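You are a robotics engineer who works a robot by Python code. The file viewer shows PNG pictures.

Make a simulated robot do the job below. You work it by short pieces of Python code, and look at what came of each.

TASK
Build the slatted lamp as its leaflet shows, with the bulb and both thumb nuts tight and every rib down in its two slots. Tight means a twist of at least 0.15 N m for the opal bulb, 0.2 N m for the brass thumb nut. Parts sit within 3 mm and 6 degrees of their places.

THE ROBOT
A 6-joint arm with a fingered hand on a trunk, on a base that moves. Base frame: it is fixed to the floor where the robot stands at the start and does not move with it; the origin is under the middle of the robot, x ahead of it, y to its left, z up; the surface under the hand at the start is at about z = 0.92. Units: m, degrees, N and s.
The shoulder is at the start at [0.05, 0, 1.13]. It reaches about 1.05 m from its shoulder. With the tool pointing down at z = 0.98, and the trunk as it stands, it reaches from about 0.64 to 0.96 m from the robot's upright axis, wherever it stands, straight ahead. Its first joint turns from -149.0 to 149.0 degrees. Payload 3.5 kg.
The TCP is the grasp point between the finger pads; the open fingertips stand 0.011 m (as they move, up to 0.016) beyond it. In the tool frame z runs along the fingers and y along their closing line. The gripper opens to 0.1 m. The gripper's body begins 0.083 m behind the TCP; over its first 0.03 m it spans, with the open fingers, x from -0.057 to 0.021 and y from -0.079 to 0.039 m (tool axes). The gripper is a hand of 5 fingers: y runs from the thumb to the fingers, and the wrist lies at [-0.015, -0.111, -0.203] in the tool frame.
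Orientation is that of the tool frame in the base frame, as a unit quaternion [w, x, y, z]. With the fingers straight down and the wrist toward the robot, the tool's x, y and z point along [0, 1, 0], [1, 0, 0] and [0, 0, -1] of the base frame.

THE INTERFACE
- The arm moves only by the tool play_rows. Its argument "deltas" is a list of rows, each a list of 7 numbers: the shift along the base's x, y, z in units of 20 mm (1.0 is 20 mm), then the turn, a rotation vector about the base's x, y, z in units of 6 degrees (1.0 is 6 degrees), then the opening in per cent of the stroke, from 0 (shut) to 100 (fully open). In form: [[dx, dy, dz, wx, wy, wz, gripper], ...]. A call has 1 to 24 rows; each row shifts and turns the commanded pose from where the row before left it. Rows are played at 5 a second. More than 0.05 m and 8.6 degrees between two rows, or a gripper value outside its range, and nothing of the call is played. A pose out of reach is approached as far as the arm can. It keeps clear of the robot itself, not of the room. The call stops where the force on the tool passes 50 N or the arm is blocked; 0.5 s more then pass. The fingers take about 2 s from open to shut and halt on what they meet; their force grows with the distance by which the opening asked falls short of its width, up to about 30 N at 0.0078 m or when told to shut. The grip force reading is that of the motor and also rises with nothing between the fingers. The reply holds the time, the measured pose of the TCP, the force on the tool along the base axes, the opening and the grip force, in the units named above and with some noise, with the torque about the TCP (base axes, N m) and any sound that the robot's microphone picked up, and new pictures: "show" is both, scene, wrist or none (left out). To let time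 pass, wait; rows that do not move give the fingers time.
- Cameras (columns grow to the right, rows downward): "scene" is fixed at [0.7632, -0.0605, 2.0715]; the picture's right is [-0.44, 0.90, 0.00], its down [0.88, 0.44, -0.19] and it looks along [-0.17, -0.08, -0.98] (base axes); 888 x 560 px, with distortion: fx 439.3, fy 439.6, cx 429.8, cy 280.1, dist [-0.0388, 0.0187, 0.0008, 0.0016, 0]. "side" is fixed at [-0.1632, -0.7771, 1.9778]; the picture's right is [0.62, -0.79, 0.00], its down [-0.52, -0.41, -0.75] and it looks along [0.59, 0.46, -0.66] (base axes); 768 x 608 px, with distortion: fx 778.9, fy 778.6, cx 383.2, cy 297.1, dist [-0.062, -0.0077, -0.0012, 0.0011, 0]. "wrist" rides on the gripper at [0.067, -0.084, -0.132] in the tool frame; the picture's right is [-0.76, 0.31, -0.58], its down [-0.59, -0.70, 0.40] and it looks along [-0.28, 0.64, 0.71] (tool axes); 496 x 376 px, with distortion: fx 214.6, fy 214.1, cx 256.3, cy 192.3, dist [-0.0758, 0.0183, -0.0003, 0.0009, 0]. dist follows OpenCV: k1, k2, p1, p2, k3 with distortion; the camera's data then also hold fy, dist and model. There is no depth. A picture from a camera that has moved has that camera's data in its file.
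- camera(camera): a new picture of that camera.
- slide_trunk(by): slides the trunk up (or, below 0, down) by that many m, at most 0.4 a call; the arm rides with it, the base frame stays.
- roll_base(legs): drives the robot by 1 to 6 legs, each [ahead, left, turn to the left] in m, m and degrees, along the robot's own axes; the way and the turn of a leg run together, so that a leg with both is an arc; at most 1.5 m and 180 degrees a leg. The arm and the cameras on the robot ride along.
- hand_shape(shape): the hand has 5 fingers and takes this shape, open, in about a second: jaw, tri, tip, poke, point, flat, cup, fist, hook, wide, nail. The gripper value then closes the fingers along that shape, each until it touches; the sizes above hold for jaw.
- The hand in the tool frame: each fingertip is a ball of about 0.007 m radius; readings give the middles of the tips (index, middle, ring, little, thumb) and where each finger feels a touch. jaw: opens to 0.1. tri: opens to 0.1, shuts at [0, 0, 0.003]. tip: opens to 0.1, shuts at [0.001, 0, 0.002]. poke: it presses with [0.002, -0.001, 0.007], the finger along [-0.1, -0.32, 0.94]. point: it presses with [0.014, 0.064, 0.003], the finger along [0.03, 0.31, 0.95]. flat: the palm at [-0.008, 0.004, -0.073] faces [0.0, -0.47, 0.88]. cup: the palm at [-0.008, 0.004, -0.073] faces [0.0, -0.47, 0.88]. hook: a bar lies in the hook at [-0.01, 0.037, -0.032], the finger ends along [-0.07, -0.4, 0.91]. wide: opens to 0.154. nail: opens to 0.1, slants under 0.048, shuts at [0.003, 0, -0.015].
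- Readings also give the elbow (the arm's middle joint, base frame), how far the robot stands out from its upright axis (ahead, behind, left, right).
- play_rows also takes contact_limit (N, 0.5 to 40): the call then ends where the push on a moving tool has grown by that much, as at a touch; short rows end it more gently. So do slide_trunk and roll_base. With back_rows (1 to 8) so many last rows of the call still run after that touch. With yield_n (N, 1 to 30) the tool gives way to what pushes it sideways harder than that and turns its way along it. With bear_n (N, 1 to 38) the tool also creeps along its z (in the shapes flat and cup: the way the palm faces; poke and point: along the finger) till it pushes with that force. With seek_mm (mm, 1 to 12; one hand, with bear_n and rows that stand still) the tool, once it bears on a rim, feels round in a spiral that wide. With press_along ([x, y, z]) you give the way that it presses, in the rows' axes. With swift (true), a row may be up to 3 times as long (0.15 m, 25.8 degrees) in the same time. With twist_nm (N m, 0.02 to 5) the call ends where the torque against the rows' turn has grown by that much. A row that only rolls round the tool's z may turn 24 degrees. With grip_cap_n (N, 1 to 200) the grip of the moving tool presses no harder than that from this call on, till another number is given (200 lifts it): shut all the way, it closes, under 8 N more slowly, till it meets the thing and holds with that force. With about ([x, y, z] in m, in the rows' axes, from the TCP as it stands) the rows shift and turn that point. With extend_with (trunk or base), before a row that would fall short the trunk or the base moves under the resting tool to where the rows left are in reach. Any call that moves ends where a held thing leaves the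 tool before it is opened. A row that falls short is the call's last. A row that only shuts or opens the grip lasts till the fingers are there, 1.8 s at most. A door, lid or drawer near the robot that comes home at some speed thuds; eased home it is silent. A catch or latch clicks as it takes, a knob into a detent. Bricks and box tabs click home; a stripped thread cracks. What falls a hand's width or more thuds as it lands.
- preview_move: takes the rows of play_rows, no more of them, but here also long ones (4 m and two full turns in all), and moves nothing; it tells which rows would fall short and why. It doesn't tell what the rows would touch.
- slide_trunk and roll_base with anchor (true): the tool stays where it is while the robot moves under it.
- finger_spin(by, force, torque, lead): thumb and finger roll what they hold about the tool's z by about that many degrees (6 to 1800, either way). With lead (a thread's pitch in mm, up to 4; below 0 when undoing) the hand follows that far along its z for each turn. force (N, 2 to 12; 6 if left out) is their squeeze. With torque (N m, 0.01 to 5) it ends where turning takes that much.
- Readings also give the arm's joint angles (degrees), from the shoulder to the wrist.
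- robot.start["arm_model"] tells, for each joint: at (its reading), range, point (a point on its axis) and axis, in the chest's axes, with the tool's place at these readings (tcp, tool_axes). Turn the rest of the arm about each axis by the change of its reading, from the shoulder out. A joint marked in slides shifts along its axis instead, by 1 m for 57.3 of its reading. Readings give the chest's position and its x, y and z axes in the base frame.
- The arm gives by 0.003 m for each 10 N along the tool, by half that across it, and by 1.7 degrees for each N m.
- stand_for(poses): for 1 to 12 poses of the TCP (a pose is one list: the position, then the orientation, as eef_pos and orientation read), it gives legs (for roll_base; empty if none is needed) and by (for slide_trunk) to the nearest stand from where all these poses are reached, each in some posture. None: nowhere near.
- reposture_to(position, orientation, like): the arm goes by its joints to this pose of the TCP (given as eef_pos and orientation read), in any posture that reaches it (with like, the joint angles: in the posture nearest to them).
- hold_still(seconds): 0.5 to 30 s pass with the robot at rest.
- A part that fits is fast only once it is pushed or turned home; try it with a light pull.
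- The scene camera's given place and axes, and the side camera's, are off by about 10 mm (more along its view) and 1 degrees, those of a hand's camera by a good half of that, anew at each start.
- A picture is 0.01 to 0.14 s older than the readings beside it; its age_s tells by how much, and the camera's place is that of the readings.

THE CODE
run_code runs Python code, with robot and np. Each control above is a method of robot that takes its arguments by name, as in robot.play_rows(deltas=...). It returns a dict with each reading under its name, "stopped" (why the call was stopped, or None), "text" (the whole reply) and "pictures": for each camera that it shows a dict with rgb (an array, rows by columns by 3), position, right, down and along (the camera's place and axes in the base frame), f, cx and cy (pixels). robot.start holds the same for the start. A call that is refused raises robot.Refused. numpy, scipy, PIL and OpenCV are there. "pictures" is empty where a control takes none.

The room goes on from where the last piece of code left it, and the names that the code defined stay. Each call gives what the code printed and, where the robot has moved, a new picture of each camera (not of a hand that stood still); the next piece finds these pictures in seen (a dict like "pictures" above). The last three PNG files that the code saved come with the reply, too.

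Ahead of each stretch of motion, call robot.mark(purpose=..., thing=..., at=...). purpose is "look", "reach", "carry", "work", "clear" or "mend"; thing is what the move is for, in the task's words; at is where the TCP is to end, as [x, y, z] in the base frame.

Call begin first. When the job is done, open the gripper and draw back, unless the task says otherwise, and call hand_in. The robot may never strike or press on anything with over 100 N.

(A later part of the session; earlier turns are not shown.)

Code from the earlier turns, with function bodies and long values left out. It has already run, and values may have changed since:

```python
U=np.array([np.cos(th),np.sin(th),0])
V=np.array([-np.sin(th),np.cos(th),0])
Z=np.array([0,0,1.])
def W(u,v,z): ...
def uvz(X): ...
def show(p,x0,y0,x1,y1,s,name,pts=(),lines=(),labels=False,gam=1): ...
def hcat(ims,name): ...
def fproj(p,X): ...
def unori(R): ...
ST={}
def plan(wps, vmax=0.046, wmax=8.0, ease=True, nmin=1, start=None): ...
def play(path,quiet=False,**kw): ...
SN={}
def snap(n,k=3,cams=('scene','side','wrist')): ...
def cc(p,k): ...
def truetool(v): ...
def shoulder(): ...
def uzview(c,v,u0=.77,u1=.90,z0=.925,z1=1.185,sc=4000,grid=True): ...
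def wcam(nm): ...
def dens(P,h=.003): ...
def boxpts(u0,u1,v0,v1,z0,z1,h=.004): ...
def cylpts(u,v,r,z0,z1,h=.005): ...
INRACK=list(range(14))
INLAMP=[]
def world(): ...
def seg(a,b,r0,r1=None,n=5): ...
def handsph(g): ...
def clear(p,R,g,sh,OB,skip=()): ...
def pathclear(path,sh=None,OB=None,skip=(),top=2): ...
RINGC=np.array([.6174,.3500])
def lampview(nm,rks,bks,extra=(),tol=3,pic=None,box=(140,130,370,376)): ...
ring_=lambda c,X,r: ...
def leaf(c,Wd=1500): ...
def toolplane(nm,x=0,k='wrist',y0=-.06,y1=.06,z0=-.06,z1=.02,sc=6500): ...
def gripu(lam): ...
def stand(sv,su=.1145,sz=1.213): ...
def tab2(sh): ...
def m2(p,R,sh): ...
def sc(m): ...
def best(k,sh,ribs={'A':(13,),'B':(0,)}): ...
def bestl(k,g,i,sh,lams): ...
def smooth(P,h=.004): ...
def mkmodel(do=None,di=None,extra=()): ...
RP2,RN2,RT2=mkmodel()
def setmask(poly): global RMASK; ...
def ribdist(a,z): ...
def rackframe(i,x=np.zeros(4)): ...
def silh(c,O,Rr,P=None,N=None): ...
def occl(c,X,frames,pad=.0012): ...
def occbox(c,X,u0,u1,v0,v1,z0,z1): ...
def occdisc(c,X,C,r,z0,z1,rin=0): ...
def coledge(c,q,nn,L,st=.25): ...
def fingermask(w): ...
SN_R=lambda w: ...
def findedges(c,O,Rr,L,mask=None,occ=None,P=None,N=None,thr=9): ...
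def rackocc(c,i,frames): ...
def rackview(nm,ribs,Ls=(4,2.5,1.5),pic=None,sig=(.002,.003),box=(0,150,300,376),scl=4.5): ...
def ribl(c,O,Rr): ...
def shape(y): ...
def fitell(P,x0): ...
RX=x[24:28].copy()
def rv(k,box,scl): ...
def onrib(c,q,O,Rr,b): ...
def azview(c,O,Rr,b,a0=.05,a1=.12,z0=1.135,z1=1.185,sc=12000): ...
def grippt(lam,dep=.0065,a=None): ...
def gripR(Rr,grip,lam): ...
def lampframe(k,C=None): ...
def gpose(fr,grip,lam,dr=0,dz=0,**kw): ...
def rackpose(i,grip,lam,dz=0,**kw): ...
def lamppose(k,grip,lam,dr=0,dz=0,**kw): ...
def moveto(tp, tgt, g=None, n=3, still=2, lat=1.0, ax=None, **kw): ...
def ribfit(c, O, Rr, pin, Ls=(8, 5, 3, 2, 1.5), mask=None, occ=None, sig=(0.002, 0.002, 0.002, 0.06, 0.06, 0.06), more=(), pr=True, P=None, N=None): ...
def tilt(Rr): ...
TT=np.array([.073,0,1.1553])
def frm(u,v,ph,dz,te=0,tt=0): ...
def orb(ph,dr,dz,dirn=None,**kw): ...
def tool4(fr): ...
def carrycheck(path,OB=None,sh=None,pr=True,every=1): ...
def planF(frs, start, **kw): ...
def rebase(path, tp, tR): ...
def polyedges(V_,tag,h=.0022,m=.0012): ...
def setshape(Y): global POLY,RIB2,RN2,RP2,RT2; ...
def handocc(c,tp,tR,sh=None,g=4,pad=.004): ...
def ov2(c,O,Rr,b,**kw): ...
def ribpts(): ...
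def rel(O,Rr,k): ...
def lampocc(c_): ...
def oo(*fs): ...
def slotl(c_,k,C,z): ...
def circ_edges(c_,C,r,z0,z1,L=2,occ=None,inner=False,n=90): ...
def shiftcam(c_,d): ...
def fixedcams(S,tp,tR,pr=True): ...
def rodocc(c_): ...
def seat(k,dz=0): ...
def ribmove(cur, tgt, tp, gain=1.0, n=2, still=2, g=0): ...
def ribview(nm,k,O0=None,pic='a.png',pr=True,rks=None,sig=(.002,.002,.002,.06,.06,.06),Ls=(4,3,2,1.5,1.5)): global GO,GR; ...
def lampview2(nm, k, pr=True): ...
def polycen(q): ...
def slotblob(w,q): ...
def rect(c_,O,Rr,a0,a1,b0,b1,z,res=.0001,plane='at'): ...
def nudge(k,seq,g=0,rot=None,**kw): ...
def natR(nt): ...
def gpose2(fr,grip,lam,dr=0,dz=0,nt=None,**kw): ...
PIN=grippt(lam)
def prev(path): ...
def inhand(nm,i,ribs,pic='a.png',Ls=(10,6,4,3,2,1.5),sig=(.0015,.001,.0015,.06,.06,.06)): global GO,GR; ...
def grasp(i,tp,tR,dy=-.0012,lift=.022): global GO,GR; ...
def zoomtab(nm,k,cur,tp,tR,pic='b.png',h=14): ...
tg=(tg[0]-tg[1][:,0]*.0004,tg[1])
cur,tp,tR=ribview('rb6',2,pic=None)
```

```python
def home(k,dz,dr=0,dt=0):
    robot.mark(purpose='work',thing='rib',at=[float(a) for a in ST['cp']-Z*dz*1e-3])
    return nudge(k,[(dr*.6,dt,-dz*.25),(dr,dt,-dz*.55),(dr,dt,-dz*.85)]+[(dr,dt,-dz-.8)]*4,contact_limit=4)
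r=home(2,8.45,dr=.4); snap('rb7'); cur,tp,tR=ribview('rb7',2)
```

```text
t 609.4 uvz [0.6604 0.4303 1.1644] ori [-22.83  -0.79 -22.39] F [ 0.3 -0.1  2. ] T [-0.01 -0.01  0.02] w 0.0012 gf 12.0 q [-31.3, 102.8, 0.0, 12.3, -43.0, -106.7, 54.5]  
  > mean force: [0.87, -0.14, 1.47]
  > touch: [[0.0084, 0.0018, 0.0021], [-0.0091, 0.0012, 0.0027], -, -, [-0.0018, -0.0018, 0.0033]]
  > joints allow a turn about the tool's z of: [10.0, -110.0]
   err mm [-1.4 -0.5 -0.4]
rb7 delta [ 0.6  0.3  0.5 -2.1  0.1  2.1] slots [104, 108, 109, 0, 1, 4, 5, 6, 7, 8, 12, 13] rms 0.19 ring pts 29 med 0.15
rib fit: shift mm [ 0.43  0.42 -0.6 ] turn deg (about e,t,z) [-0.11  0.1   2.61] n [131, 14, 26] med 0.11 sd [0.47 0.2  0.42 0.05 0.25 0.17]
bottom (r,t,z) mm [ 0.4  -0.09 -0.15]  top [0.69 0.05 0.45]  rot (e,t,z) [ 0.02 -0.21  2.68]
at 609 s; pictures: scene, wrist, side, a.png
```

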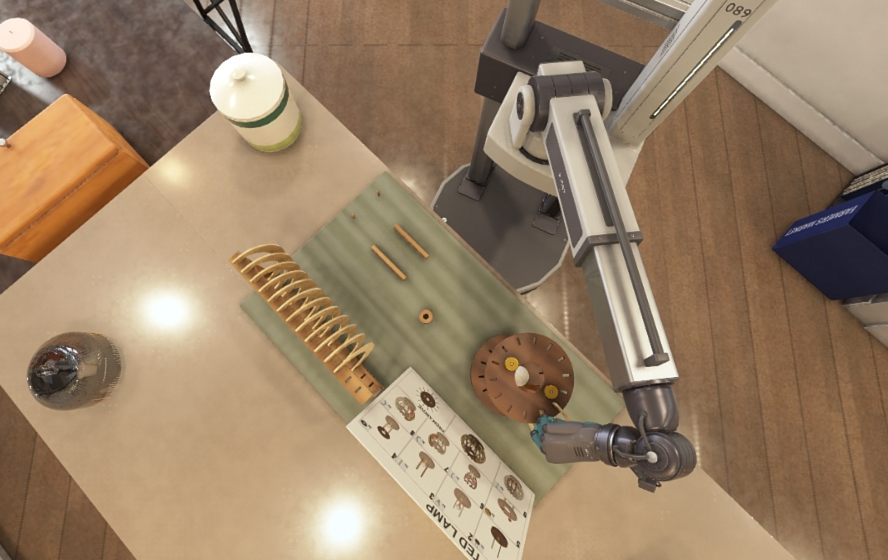

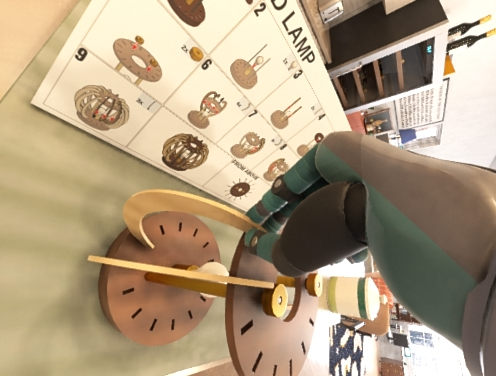

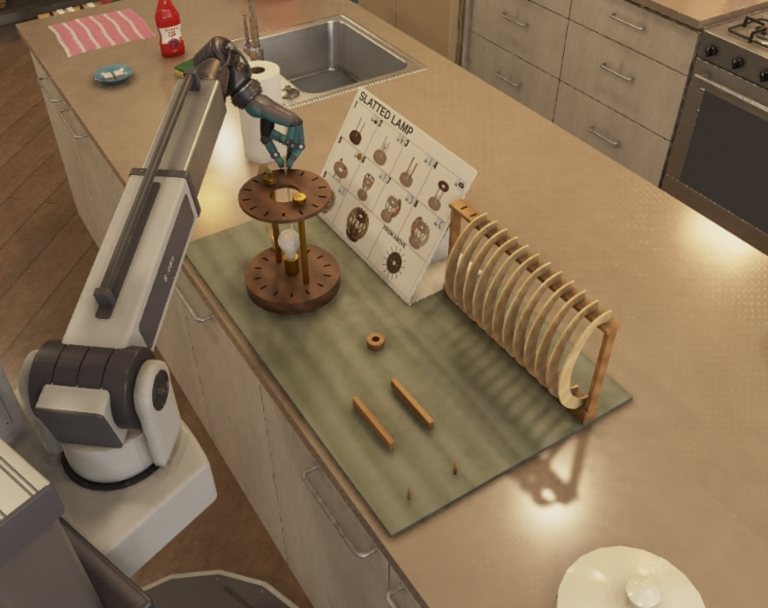

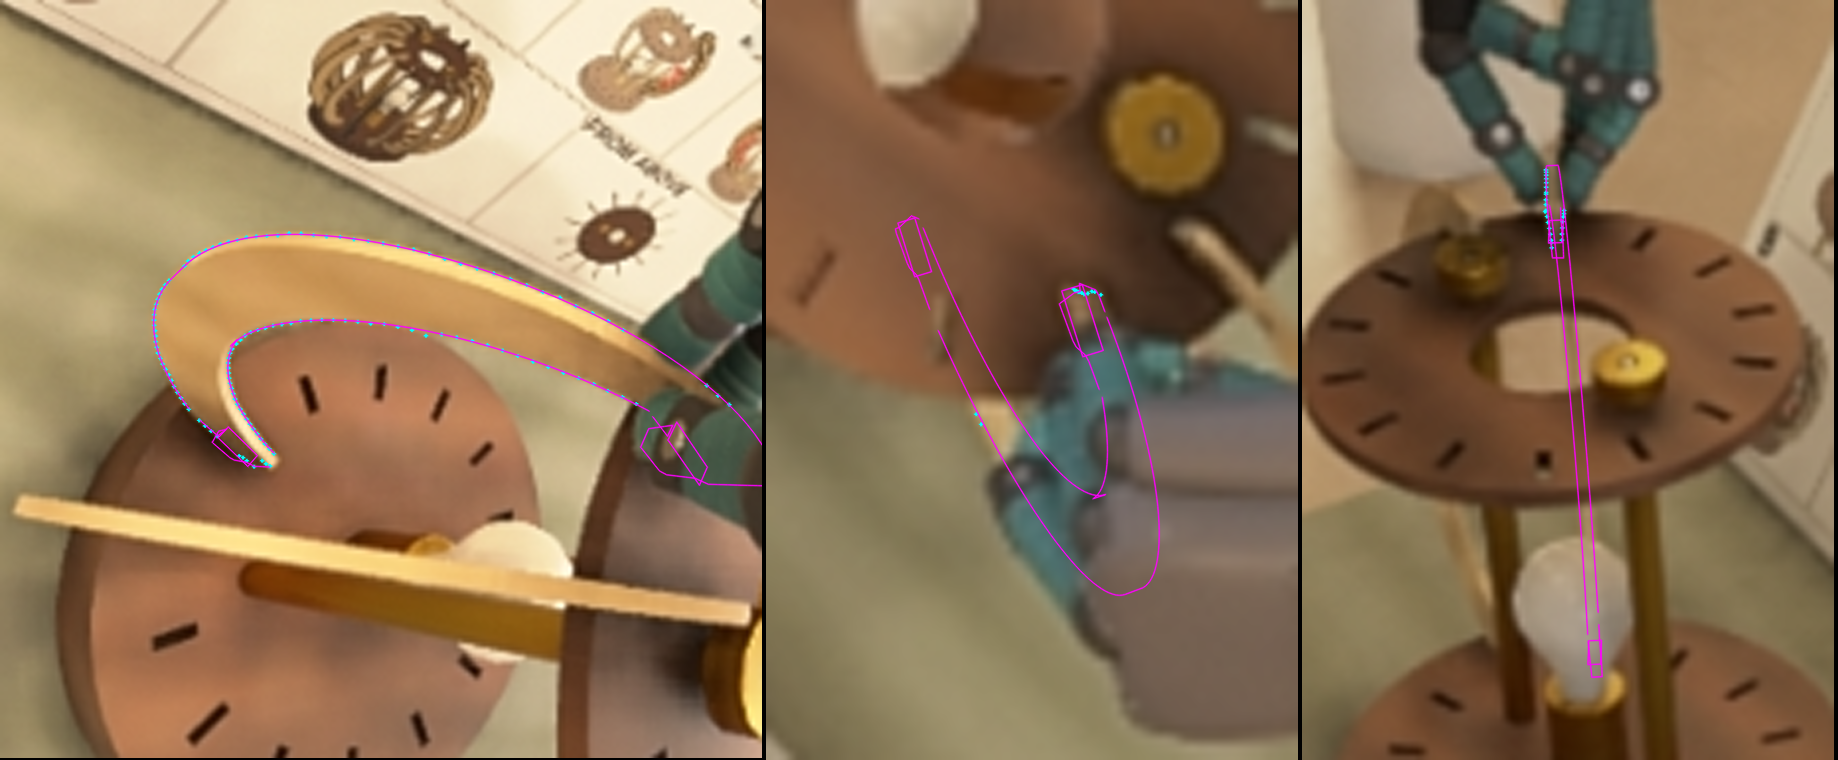

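```python
INLAMP.append(2)
print(ST['r']['trunk travel left (down, up)'])
NT=np.array([-.12,.992,.033]); NT/=np.linalg.norm(NT)
def best2(k,g,i,sh,lams):
    c=[]
    for l in lams:
        ml=np.min([m2(*gpose2(lampframe(k),g,l,dr,dz),sh) for dr,dz in((0,0),(0,.018),(.012,.02))],0); mr=np.min([m2(*gpose2(rackframe(i,RX),g,l,0,dz),sh) for dz in(0,.02)],0); c.append((round(min(sc(ml),sc(mr)),1),l,ml.round().tolist(),mr.round().tolist()))
    return max(c,key=lambda a:a[0])
sh0=uvz(shoulder())
for k in(1,0):
  for dz in(0,-.1):
    for sv in np.arange(-.3,.31,.1):
        sh=W(sh0[0],sv,sh0[2]+dz); print(k,'dz',dz,'sv %.2f'%sv,[(g,i,best2(k,g,i,sh,np.arange(-12,41,4))) for g,i in(('B',0),('A',11))])
```

```text
[-0.701, 0.009]
1 dz 0 sv -0.30 [('B', 0, (np.float64(-24.7), np.int64(-12), [-1.0, -49.0], [-0.0, 47.0])), ('A', 11, (np.float64(-33.8), np.int64(-12), [12.0, -68.0], [-13.0, -24.0]))]
1 dz 0 sv -0.20 [('B', 0, (np.float64(-2.7), np.int64(-12), [-3.0, 17.0], [4.0, 64.0])), ('A', 11, (np.float64(-12.0), np.int64(0), [5.0, -23.0], [-12.0, 38.0]))]
1 dz 0 sv -0.10 [('B', 0, (np.float64(-4.5), np.int64(-12), [-4.0, 76.0], [9.0, 67.0])), ('A', 11, (np.float64(-3.8), np.int64(16), [-4.0, -1.0], [0.0, 112.0]))]
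1 dz 0 sv 0.00 [('B', 0, (np.float64(-5.5), np.int64(-12), [-6.0, 125.0], [14.0, 58.0])), ('A', 11, (np.float64(-1.6), np.int64(16), [-2.0, 73.0], [0.0, 113.0]))]
1 dz 0 sv 0.10 [('B', 0, (np.float64(-5.2), np.int64(-12), [-5.0, 152.0], [19.0, 35.0])), ('A', 11, (np.float64(1.2), np.int64(16), [1.0, 139.0], [2.0, 99.0]))]
1 dz 0 sv 0.20 [('B', 0, (np.float64(-2.3), np.int64(-12), [-2.0, 129.0], [24.0, 1.0])), ('A', 11, (np.float64(4.9), np.int64(16), [5.0, 118.0], [6.0, 72.0]))]
1 dz 0 sv 0.30 [('B', 0, (np.float64(-10.1), np.int64(-4), [-10.0, 144.0], [34.0, -20.0])), ('A', 11, (np.float64(7.4), np.int64(20), [7.0, 89.0], [9.0, 50.0]))]
1 dz -0.1 sv -0.30 [('B', 0, (np.float64(-38.1), np.int64(-12), [-7.0, -76.0], [-5.0, 17.0])), ('A', 11, (np.float64(-46.3), np.int64(-12), [8.0, -93.0], [-15.0, -50.0]))]
1 dz -0.1 sv -0.20 [('B', 0, (np.float64(-10.3), np.int64(-12), [-10.0, -12.0], [-1.0, 33.0])), ('A', 11, (np.float64(-19.3), np.int64(-4), [3.0, -37.0], [-19.0, -3.0]))]
1 dz -0.1 sv -0.10 [('B', 0, (np.float64(-13.4), np.int64(-12), [-13.0, 45.0], [4.0, 36.0])), ('A', 11, (np.float64(-12.4), np.int64(12), [-6.0, -13.0], [-12.0, 62.0]))]
1 dz -0.1 sv 0.00 [('B', 0, (np.float64(-16.1), np.int64(-12), [-16.0, 92.0], [9.0, 27.0])), ('A', 11, (np.float64(-9.4), np.int64(20), [-9.0, 26.0], [-5.0, 98.0]))]
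1 dz -0.1 sv 0.10 [('B', 0, (np.float64(-17.7), np.int64(-12), [-18.0, 127.0], [14.0, 5.0])), ('A', 11, (np.float64(-6.8), np.int64(20), [-7.0, 90.0], [-4.0, 85.0]))]
1 dz -0.1 sv 0.20 [('B', 0, (np.float64(-17.3), np.int64(-12), [-17.0, 150.0], [19.0, -28.0])), ('A', 11, (np.float64(-3.4), np.int64(20), [-3.0, 144.0], [-0.0, 59.0]))]
1 dz -0.1 sv 0.30 [('B', 0, (np.float64(-24.5), np.int64(-4), [-24.0, 136.0], [28.0, -48.0])), ('A', 11, (np.float64(1.0), np.int64(20), [1.0, 125.0], [3.0, 21.0]))]
0 dz 0 sv -0.30 [('B', 0, (np.float64(-0.1), np.int64(-12), [11.0, 9.0], [-0.0, 47.0])), ('A', 11, (np.float64(-50.8), np.int64(-12), [-3.0, -102.0], [-13.0, -24.0]))]
0 dz 0 sv -0.20 [('B', 0, (np.float64(4.5), np.int64(-12), [6.0, 74.0], [4.0, 64.0])), ('A', 11, (np.float64(-17.2), np.int64(-8), [-3.0, -29.0], [-17.0, 13.0]))]
0 dz 0 sv -0.10 [('B', 0, (np.float64(1.0), np.int64(-12), [1.0, 131.0], [9.0, 67.0])), ('A', 11, (np.float64(-10.9), np.int64(8), [-11.0, 4.0], [-8.0, 79.0]))]
0 dz 0 sv 0.00 [('B', 0, (np.float64(-3.8), np.int64(-12), [-4.0, 138.0], [14.0, 58.0])), ('A', 11, (np.float64(-9.6), np.int64(8), [-9.0, 72.0], [-10.0, 80.0]))]
0 dz 0 sv 0.10 [('B', 0, (np.float64(-7.6), np.int64(-12), [-8.0, 105.0], [19.0, 35.0])), ('A', 11, (np.float64(-8.5), np.int64(12), [-8.0, 120.0], [-3.0, 81.0]))]
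0 dz 0 sv 0.20 [('B', 0, (np.float64(-9.5), np.int64(-12), [-10.0, 88.0], [24.0, 1.0])), ('A', 11, (np.float64(-4.7), np.int64(12), [-5.0, 145.0], [-0.0, 55.0]))]
0 dz 0 sv 0.30 [('B', 0, (np.float64(-16.0), np.int64(-8), [-14.0, 102.0], [31.0, -32.0])), ('A', 11, (np.float64(0.1), np.int64(12), [0.0, 107.0], [4.0, 17.0]))]
0 dz -0.1 sv -0.30 [('B', 0, (np.float64(-9.6), np.int64(-12), [7.0, -19.0], [-5.0, 17.0])), ('A', 11, (np.float64(-62.8), np.int64(-12), [-7.0, -126.0], [-15.0, -50.0]))]
0 dz -0.1 sv -0.20 [('B', 0, (np.float64(-0.8), np.int64(-8), [-1.0, 31.0], [2.0, 46.0])), ('A', 11, (np.float64(-22.8), np.int64(-12), [-6.0, -46.0], [-23.0, -26.0]))]
0 dz -0.1 sv -0.10 [('B', 0, (np.float64(-5.1), np.int64(-12), [-5.0, 97.0], [4.0, 36.0])), ('A', 11, (np.float64(-16.4), np.int64(8), [-16.0, -25.0], [-16.0, 48.0]))]
0 dz -0.1 sv 0.00 [('B', 0, (np.float64(-11.1), np.int64(-12), [-11.0, 140.0], [9.0, 27.0])), ('A', 11, (np.float64(-17.0), np.int64(12), [-17.0, 30.0], [-14.0, 62.0]))]
0 dz -0.1 sv 0.10 [('B', 0, (np.float64(-16.5), np.int64(-12), [-16.0, 141.0], [14.0, 5.0])), ('A', 11, (np.float64(-14.4), np.int64(12), [-14.0, 87.0], [-14.0, 50.0]))]
0 dz -0.1 sv 0.20 [('B', 0, (np.float64(-20.2), np.int64(-12), [-20.0, 125.0], [19.0, -28.0])), ('A', 11, (np.float64(-11.7), np.int64(12), [-11.0, 134.0], [-12.0, 25.0]))]
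0 dz -0.1 sv 0.30 [('B', 0, (np.float64(-29.8), np.int64(-8), [-26.0, 138.0], [26.0, -60.0])), ('A', 11, (np.float64(-7.5), np.int64(12), [-6.0, 142.0], [-8.0, -12.0]))]
at 609 s; pictures: none, as the robot has not moved
```

```python
sh=shoulder()
def gpose3(fr,grip,lam,pin,dr=0,dz=0,nt=None):
    O,Rr=fr; R=gripR(Rr,grip,lam)@natR(NT if nt is None else nt).T; return O+Rr@[pin[0]+dr,0,pin[1]+dz]-R@[0,0,.003],R
pinB=np.array([.0765,1.1656])
for l in(-18,-20,-22):
    print(l,'lamp1',np.min([m2(*gpose3(lampframe(1),'B',l,pinB,dr,dz),sh) for dr,dz in((0,0),(0,.018),(.012,.02))],0).round(1),'lamp0',np.min([m2(*gpose3(lampframe(0),'B',l,pinB,dr,dz),sh) for dr,dz in((0,0),(0,.018),(.012,.02))],0).round(1),[(i,np.min([m2(*gpose3(rackframe(i,RX),'B',l,pinB,0,dz),sh) for dz in(0,.03)],0).round().tolist()) for i in(0,1,3,5,7,9,11)])
print(RP2[RT2=='o'][:16].round(4).tolist()); print({k:RP2[RT2==k][[0,-1]].round(4).tolist() for k in np.unique(RT2)})
TIPS={'index':(.0082,.0087,.0028),'middle':(-.009,.0065,.003),'thumb':(.0003,-.0065,.0026)}
def tipsin(grip,lam,pin):
    p,R=gpose3((np.zeros(3),np.eye(3)),grip,lam,pin); return {k:((p+R@v)[[0,2]].round(4).tolist(),round(float(ribdist(*(p+R@v)[[0,2]][:,None])[0])*1e3,1)) for k,v in TIPS.items()}
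print(tipsin('B',-20,pinB)); print(tipsin('A',22,grippt(22))); print(tipsin('A',30,grippt(30))); print(tipsin('B',25,grippt(25))); print(tipsin('B',35,grippt(35)))
```

```text
-18 lamp1 [  2.8 152.9] lamp0 [  1.2 111.1] [(0, [10.0, 32.0]), (1, [9.0, 36.0]), (3, [6.0, 41.0]), (5, [3.0, 42.0]), (7, [1.0, 39.0]), (9, [-2.0, 32.0]), (11, [-4.0, 21.0])]
-20 lamp1 [  5.7 154.4] lamp0 [  3.1 104.3] [(0, [9.0, 25.0]), (1, [8.0, 29.0]), (3, [5.0, 35.0]), (5, [2.0, 36.0]), (7, [-1.0, 33.0]), (9, [-3.0, 26.0]), (11, [-6.0, 15.0])]
-22 lamp1 [  8.8 147.3] lamp0 [ 5.1 97.4] [(0, [8.0, 19.0]), (1, [6.0, 23.0]), (3, [4.0, 28.0]), (5, [1.0, 29.0]), (7, [-2.0, 26.0]), (9, [-5.0, 19.0]), (11, [-7.0, 9.0])]
[[0.0702, 1.1728], [0.0733, 1.173], [0.0765, 1.173], [0.0797, 1.1727], [0.0828, 1.1722], [0.086, 1.1715], [0.0891, 1.1706], [0.0922, 1.1695], [0.0952, 1.1682], [0.0982, 1.1667], [0.1011, 1.1651], [0.1039, 1.1633], [0.1067, 1.1613], [0.1094, 1.1592], [0.112, 1.1569], [0.1145, 1.1546]]
{np.str_('b'): [[0.0898, 0.9622], [0.064, 0.9741]], np.str_('i'): [[0.0895, 1.1555], [0.0664, 0.9753]], np.str_('o'): [[0.0702, 1.1728], [0.0956, 0.9636]], np.str_('t'): [[0.0878, 1.1553], [0.069, 1.1728]]}
{'index': ([0.0677, 1.1629], 0.0), 'middle': ([0.0841, 1.1686], 0.0), 'thumb': ([0.0769, 1.1659], 0.0)}
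{'index': ([0.0985, 1.1605], 0.0), 'middle': ([0.0823, 1.1668], 0.0), 'thumb': ([0.0894, 1.1638], 0.0)}
{'index': ([0.1063, 1.1551], 0.0), 'middle': ([0.0911, 1.1636], 0.0), 'thumb': ([0.0977, 1.1597], 0.0)}
{'index': ([0.0848, 1.1664], 0.0), 'middle': ([0.1004, 1.1589], 0.0), 'thumb': ([0.0934, 1.1621], 0.0)}
{'index': ([0.0959, 1.1614], 0.0), 'middle': ([0.11, 1.1513], 0.0), 'thumb': ([0.1037, 1.1557], 0.0)}
at 609 s; pictures: none, as the robot has not moved
```

```python
PINold=PIN; pinB=np.array([.0783,1.1655]); lam=-21; print(tipsin('B',lam,pinB))
pg,Rg=gpose3(rackframe(0,RX),'B',lam,pinB); ph_=pg-Rg[:,2]*.012+Z*.016
c0,R0_=ST['cp'].copy(),ST['cR'].copy(); Rr=lampframe(2)[1]; c1=c0+Rr@np.array([0,-.0007,.0006]); p1=c1-R0_[:,2]*.028+Z*.008
o1=unori(R0_); o2=unori(Rg); print(o1,o2,uvz(ph_))
pa=[(c1,R0_,0),(c1,R0_,14)]
pb=plan([(uvz(p1),o1,14),((.68,.25,1.225),(-22,-1,-22),13),((.76,-.05,1.225),(-45,-1,-22),11),(uvz(ph_+Z*.014-U*.012+V*.012),(o2[0]+2,o2[1],o2[2]),10.5),(uvz(ph_),o2,10.5)],start=(c1,R0_,14))
pathclear(pb); print([m2(p,R,sh).round().tolist() for p,R,g in pb])
```

```text
{'index': ([0.0696, 1.1626], 0.0), 'middle': ([0.0858, 1.1687], 0.0), 'thumb': ([0.0787, 1.1658], 0.0)}
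[-22.8194  -0.6428 -22.0386] [-83.1474  -0.7642 -21.068 ] [ 0.8677 -0.2371  1.1955]
[0.665 0.438 1.19 ] [-23.  -1. -22.] L 0.705 m 7 [(14, 'index', 'lampribs'), (15, 'thumb', 'lampribs')]
[0.671 0.411 1.213] [-23.  -1. -22.] L 0.695 m 7 [(29, 'thumb', 'lampribs'), (39, 'index', 'lampribs')]
[0.673 0.368 1.219] [-22.  -1. -22.] L 0.667 m 8 [(48, 'thumb', 'lampribs'), (54, 'index', 'lamp')]
[0.675 0.325 1.223] [-22.  -1. -22.] L 0.641 m 9 [(52, 'thumb', 'nuts'), (58, 'index', 'lamp')]
[0.677 0.281 1.225] [-22.  -1. -22.] L 0.616 m 10 [(54, 'thumb', 'nuts'), (60, 'thumb', 'lamp')]
[0.681 0.238 1.225] [-22.  -1. -22.] L 0.594 m 12 [(68, 'thumb', 'lamp'), (75, 'thumb', 'nuts')]
[0.688 0.195 1.225] [-23.  -1. -22.] L 0.579 m 14 [(93, 'thumb', 'lamp'), (105, 'thumb', 'nuts')]
[0.697 0.153 1.225] [-25.  -1. -22.] L 0.571 m 15 [(125, 'thumb', 'lamp'), (138, 'thumb', 'nuts')]
[0.707 0.11  1.225] [-28.  -1. -22.] L 0.569 m 16 [(123, 'index', 'ribs'), (135, 'curled', 'ribs')]
[0.719 0.069 1.225] [-32.  -1. -22.] L 0.573 m 16 [(111, 'index', 'ribs'), (126, 'curled', 'ribs')]
[0.732 0.027 1.225] [-36.  -1. -22.] L 0.583 m 17 [(101, 'index', 'ribs'), (117, 'thumb', 'ribs')]
[ 0.747 -0.014  1.225] [-41.  -1. -22.] L 0.597 m 17 [(92, 'index', 'ribs'), (106, 'thumb', 'ribs')]
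[ 0.762 -0.055  1.225] [-46.  -1. -22.] L 0.615 m 17 [(82, 'index', 'ribs'), (94, 'thumb', 'ribs')]
[ 0.779 -0.095  1.224] [-52.  -1. -22.] L 0.642 m 16 [(71, 'index', 'ribs'), (81, 'thumb', 'ribs')]
[ 0.796 -0.13   1.223] [-60.  -1. -22.] L 0.672 m 14 [(61, 'index', 'ribs'), (68, 'thumb', 'ribs')]
[ 0.814 -0.163  1.22 ] [-67.  -1. -21.] L 0.705 m 12 [(50, 'index', 'ribs'), (55, 'thumb', 'ribs')]
[ 0.834 -0.195  1.216] [-75.  -1. -21.] L 0.740 m 10 [(38, 'index', 'ribs'), (41, 'thumb', 'ribs')]
[ 0.859 -0.228  1.207] [-82.  -1. -21.] L 0.780 m 8 [(25, 'index', 'ribs'), (26, 'thumb', 'ribs')]
[ 0.868 -0.237  1.195] [-83.  -1. -21.] L 0.790 m 6 [(15, 'index', 'ribs'), (15, 'thumb', 'ribs')]
[[7.0, 106.0], [7.0, 116.0], [8.0, 144.0], [9.0, 161.0], [10.0, 136.0], [12.0, 114.0], [14.0, 99.0], [15.0, 91.0], [16.0, 89.0], [16.0, 93.0], [17.0, 103.0], [17.0, 117.0], [17.0, 135.0], [16.0, 162.0], [14.0, 139.0], [12.0, 106.0], [10.0, 71.0], [8.0, 31.0], [9.0, 21.0]]
at 609 s; pictures: none, as the robot has not moved
```

```python
PIN=pinB
robot.mark(purpose='clear',thing='rib',at=[float(a) for a in p1]); r=play(pa+pb[:1],quiet=True)
robot.mark(purpose='reach',thing='rib',at=[float(a) for a in pg]); r=play(pb[1:]+[pb[-1]]*2)
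snap('rc1'); c,D=rackview('rc1',[0,1,2,3],pic='a.png',box=(0,100,330,376),scl=4); tp,tR=truetool('rc1'); print(uvz(tp).round(4),unori(tR).round(1),(Rg.T@(pg-tp)*1e3).round(1))
```

```text
t 616.5 uvz [ 0.8666 -0.2384  1.1943] ori [-83.32  -0.97 -21.2 ] F [-0.1 -0.6  0.5] T [-0.01  0.01  0.  ] w 0.0098 gf 0.0 q [29.0, 103.5, 0.0, 17.8, -42.6, -106.6, 54.9]  
  > mean force: [0.26, 0.2, -0.13]
  > joints allow a turn about the tool's z of: [10.0, -110.0]
   err mm [-1.1 -1.3 -1.2]
rc1 delta [ 0.9  1.1 -1.2  0.1 -0.6  1.2] n 389 med |res| 0.14
[ 0.865  -0.2368  1.1946] [-83.3  -0.9 -21.3] [ 7.9  0.8 25.1]
at 616 s; pictures: scene, wrist, side, a.png
```

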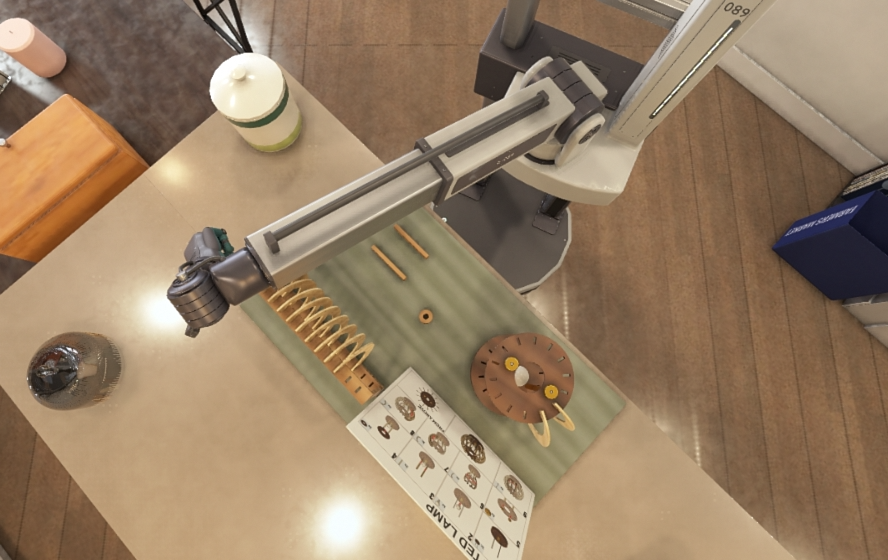

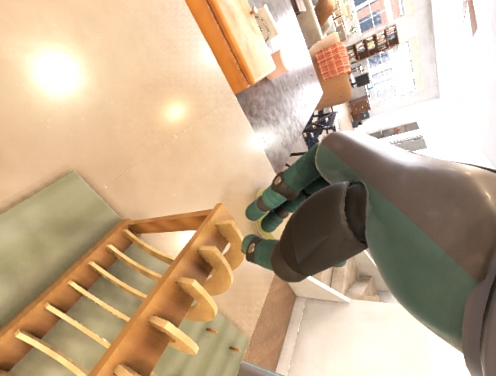

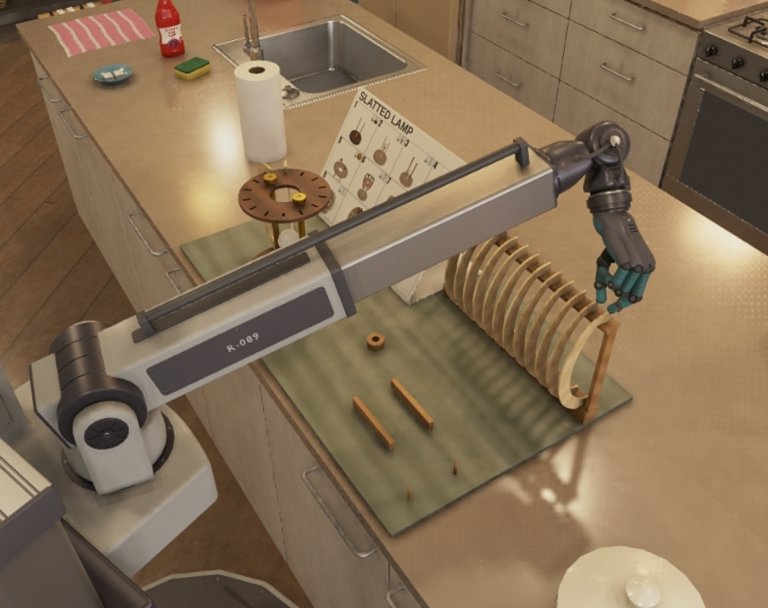

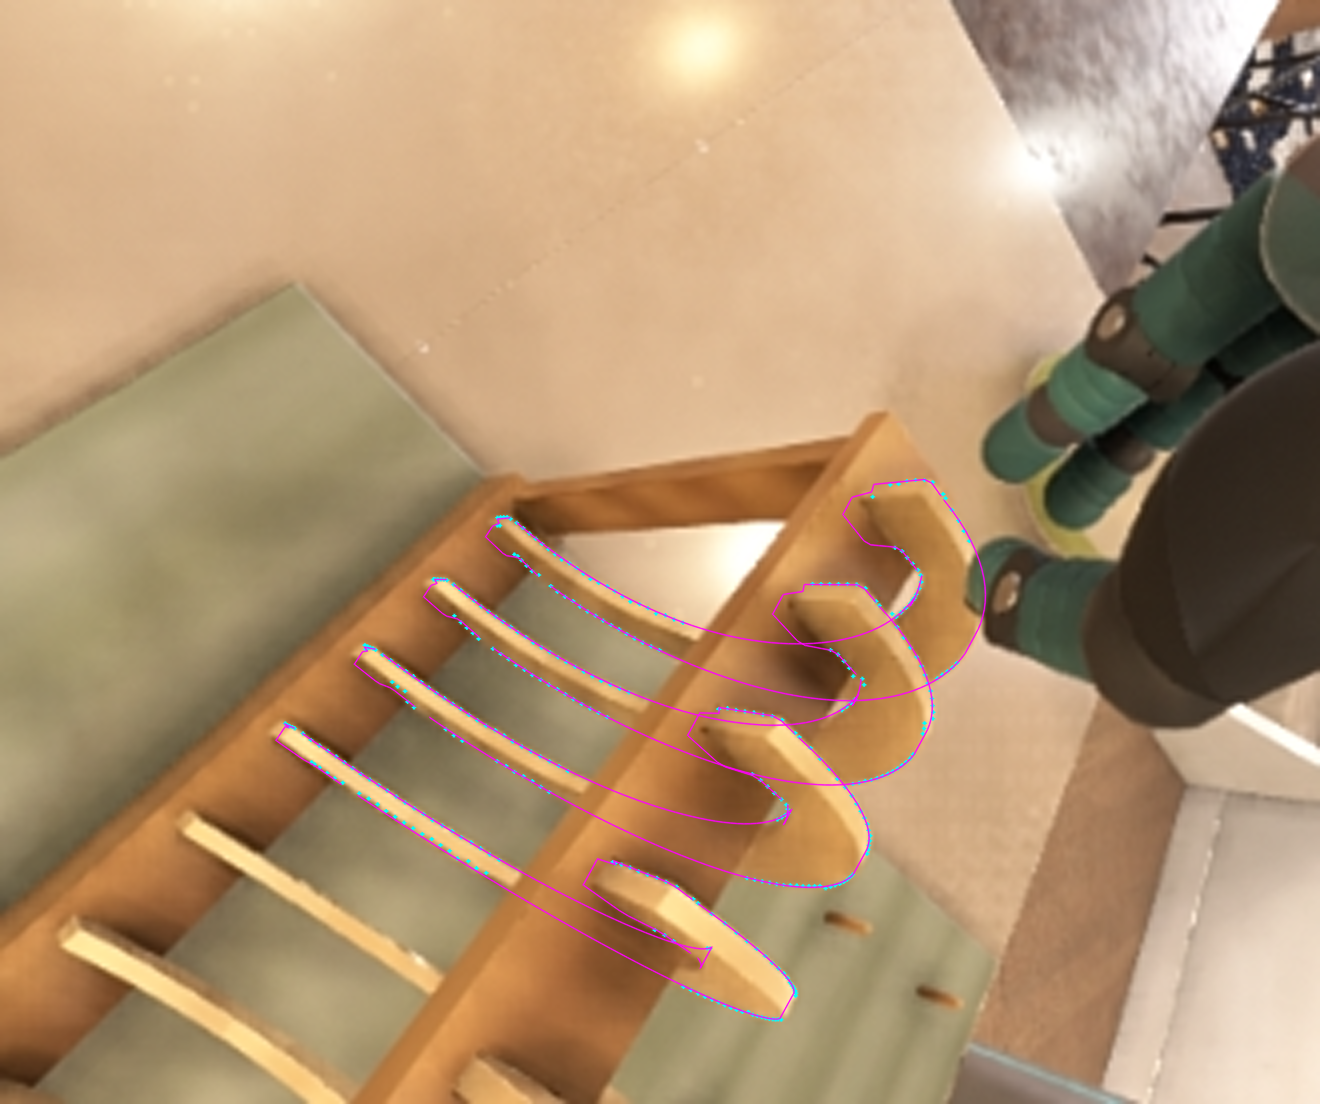

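```python
tgt=pg+Rg[:,1]*.0003
r=moveto(tp,tgt,g=10.5,n=3,still=2,lat=.6,ax=-Z); snap('rc2',cams=('wrist','side')); c,D=rackview('rc2',[0,1,2,3],pic='a.png',box=(100,150,330,376),scl=5); tp,tR=truetool('rc2'); print((Rg.T@(pg-tp)*1e3).round(1),ST['r']['fingertips'])
O,Rr=rackframe(0,RX); print({k:(Rr.T@(tp+tR@v-O)).round(4).tolist() for k,v in TIPS.items()})
```

```text
t 617.5 uvz [ 0.8664 -0.2372  1.1675] ori [-83.32  -0.97 -21.2 ] F [-0.6  1.2  0.8] T [ 0.   -0.06  0.02] w 0.0097 gf 0.0 q [29.1, 101.7, 0.0, 17.4, -42.2, -105.2, 56.1]  
  > mean force: [0.23, -0.27, 0.94]
  > touch: [[0.0136, 0.0162, 0.0097], -, -, -, -]
  > joints allow a turn about the tool's z of: [20.0, -110.0]
   err mm [ 0.2  0.8 -1.7]
rc2 delta [-0.   1.3  0.5  0.6 -0.5  0.9] n 370 med |res| 0.12
[-0.7  0.3  0.6] [[0.0092, 0.0122, 0.0036], [-0.0089, 0.0124, 0.0047], [-0.0235, -0.0165, -0.0412], [-0.0331, -0.0159, -0.0471], [0.0, -0.0125, 0.0027]]
{'index': [0.0688, 0.0073, 1.1629], 'middle': [0.085, 0.0071, 1.1689], 'thumb': [0.0778, -0.0069, 1.1661]}
at 618 s; pictures: scene, wrist, side, a.png
```

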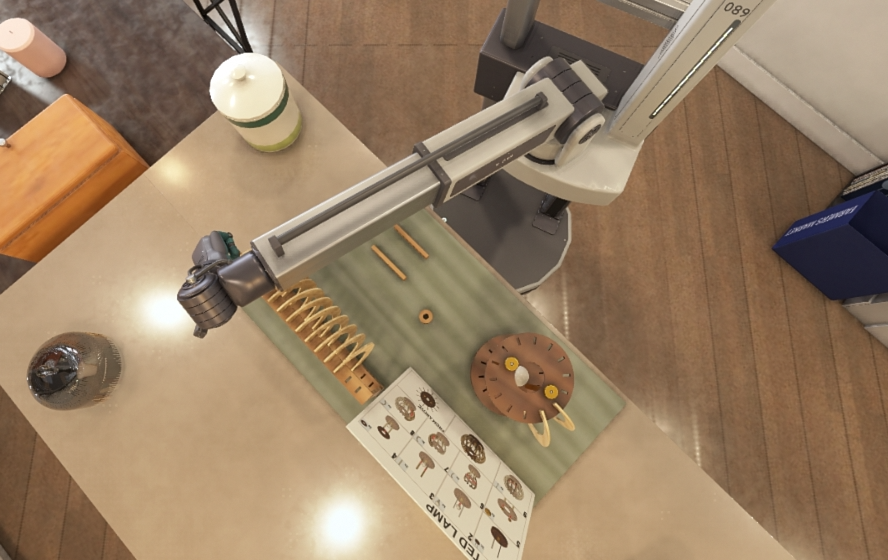

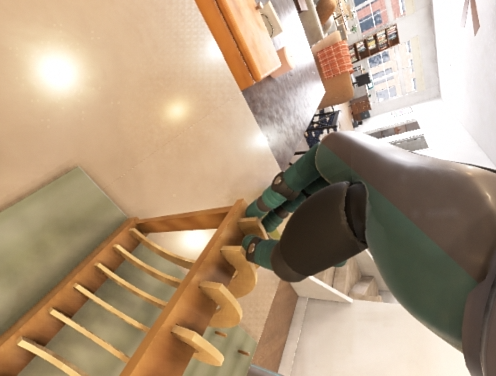

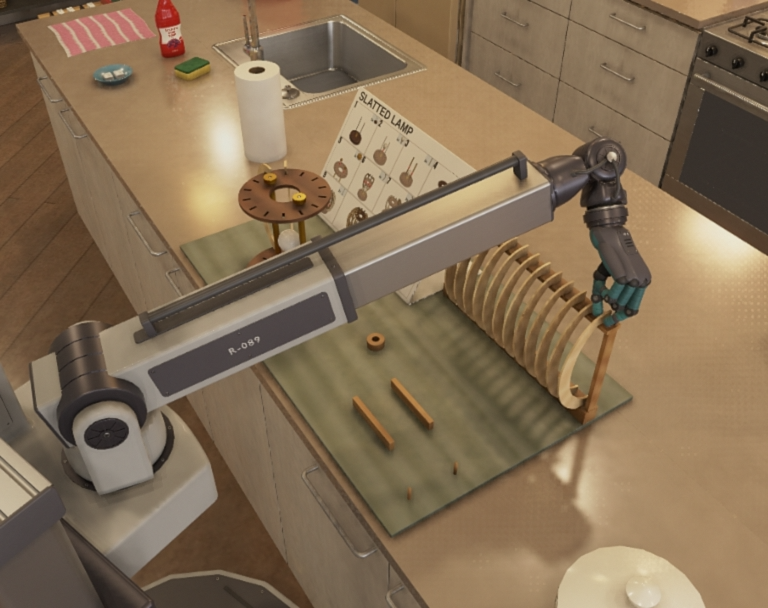

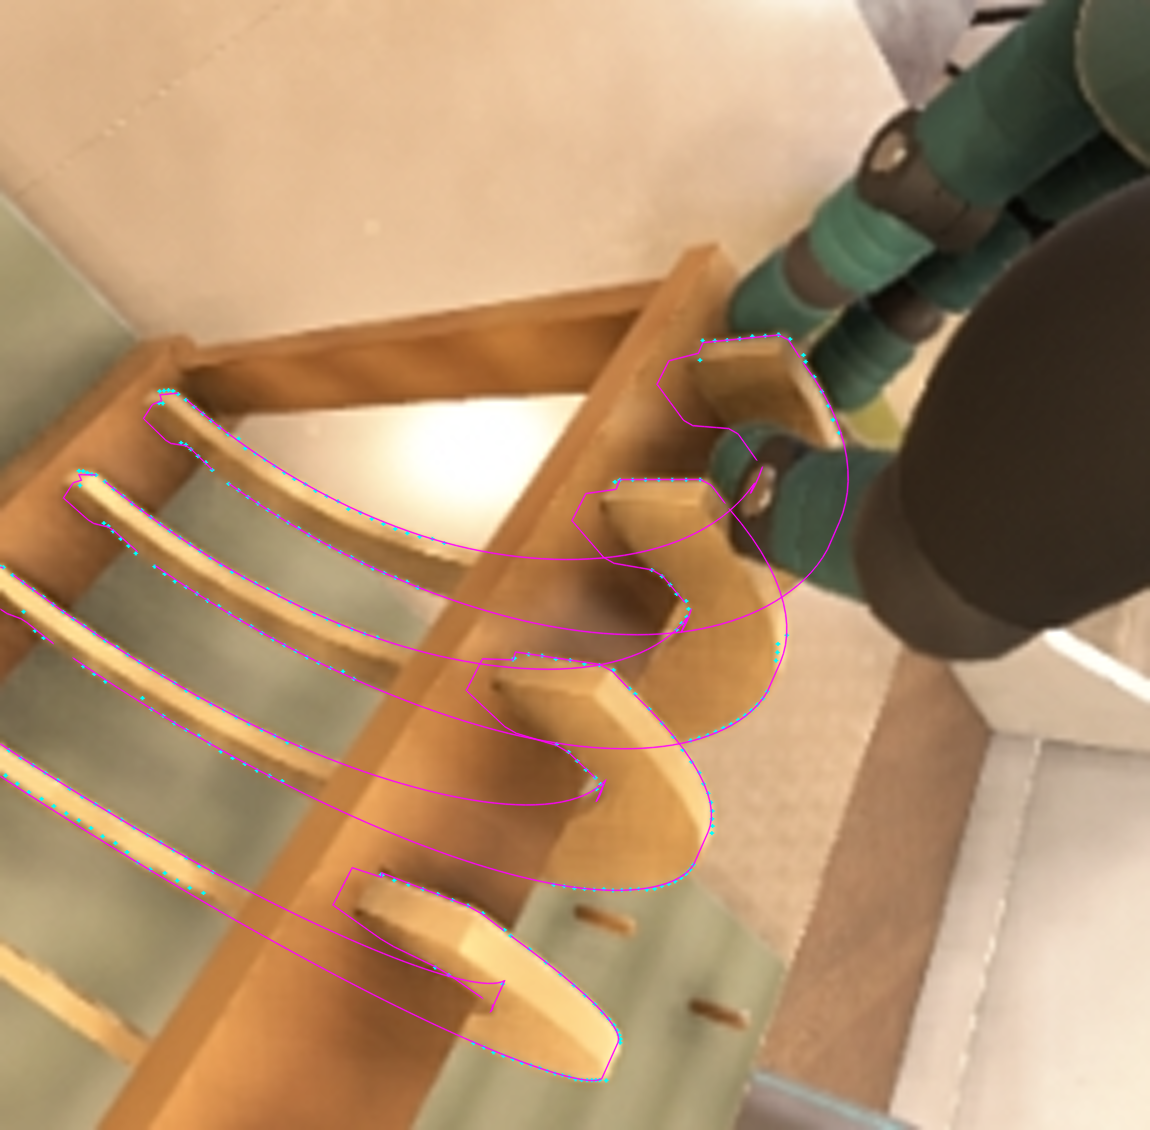

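```python
d=Rr[:,0]*.0007+Z*.0004-tR[:,1]*.0003; GO,GR=tR.T@(O-tp-d),tR.T@Rr; c0=ST['cp']+d; R=ST['cR'].copy(); r=play([(c0,R,10.5)]+[(c0,R,0)]*2,grip_cap_n=12); print(r['touch'],r['fingertips'])
```

```text
t 618.8 uvz [ 0.8633 -0.2375  1.1678] ori [-83.32  -0.97 -21.2 ] F [ 1.  -1.4 -0.5] T [ 0.    0.   -0.02] w 0.0008 gf 11.8 q [29.1, 101.7, 0.0, 17.4, -42.2, -105.2, 56.1]  
  > mean force: [-0.15, -0.37, 0.38]
  > touch: [[0.0087, 0.0032, 0.0019], [-0.0077, 0.0008, 0.0037], -, -, [0.0, -0.0013, 0.003]]
  > joints allow a turn about the tool's z of: [20.0, -110.0]
   err mm [-2.1  0.3 -1.8]
[[0.0087, 0.0032, 0.0019], [-0.0077, 0.0008, 0.0037], None, None, [0.0, -0.0013, 0.003]] [[0.0083, 0.0071, 0.0025], [-0.0092, 0.0056, 0.003], [-0.0229, -0.0174, -0.0451], [-0.0324, -0.0167, -0.0527], [-0.0007, -0.0071, 0.0014]]
at 619 s; pictures: scene, wrist, side
```

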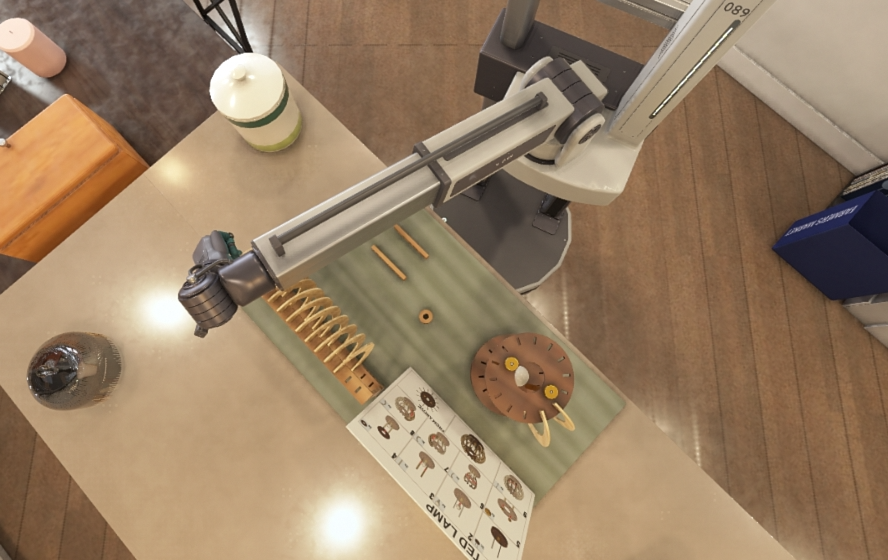

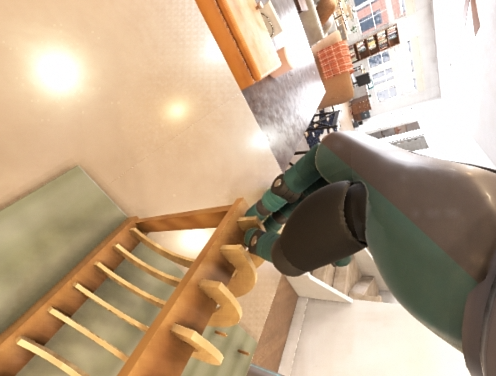

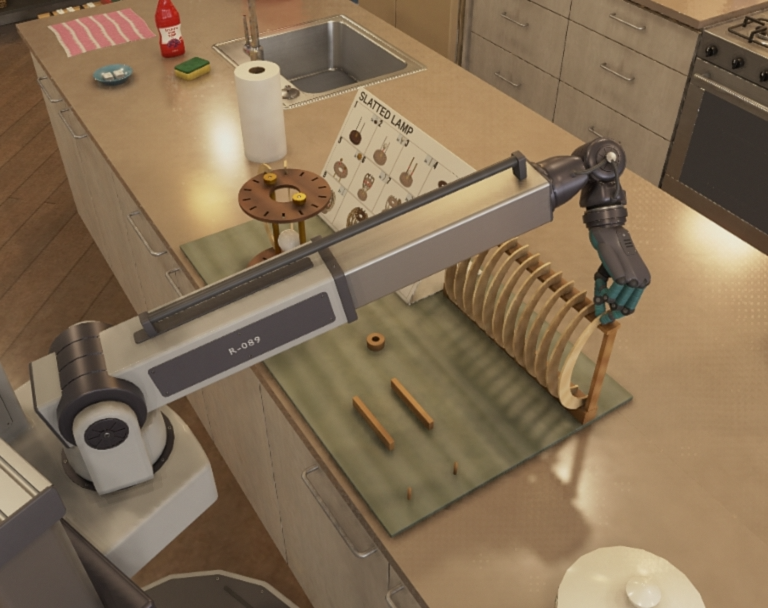

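```python
DEST=gpose3(lampframe(1),'B',lam,pinB)[0]
robot.mark(purpose='carry',thing='rib',at=[float(a) for a in DEST])
r=play([(c0+Z*d,R,0) for d in(.004,.012,.021,.021,.021)]); INRACK.remove(0)
snap('rc3'); cur,tp,tR=inhand('rc3',0,[1,2,3],Ls=(6,4,3,2,1.5))
cn=cc(SN['rc3']['side'],'side'); show(cn,540,270,650,430,6,'b.png',lines=ribl(cn,*cur)+ribl(cn,*rackframe(1,RX)));
```

```text
t 619.9 uvz [ 0.8654 -0.2376  1.1896] ori [-83.32  -0.97 -21.2 ] F [-0.1 -1.  -0.9] T [-0.03  0.03  0.01] w 0.0004 gf 12.2 q [29.1, 103.2, 0.0, 17.7, -42.5, -106.3, 55.0]  
  > mean force: [-0.38, -0.21, 0.25]
  > touch: [[0.008, 0.002, 0.0019], [-0.0085, 0.0012, 0.0027], -, -, [-0.001, -0.0036, 0.0029]]
  > joints allow a turn about the tool's z of: [10.0, -110.0]
   err mm [-0.1  0.2 -1. ]
rc3 delta [-0.1  0.9 -0.5  1.3 -3.   4.3] n 302 med |res| 0.17
rib fit: shift mm [0.61 0.1  0.51] turn deg (about e,t,z) [-0.7  -0.    2.12] n [90] med 0.17 sd [0.43 0.41 0.46 0.09 0.13 0.25]
normal [-0.08   0.996  0.028] pin in tool [-0.7  0.7  3.4] top tab [ 0.8672 -0.2377  1.1764] bottom [ 0.8665 -0.2352  0.9826]
at 620 s; pictures: scene, wrist, side, a.png, b.png
```

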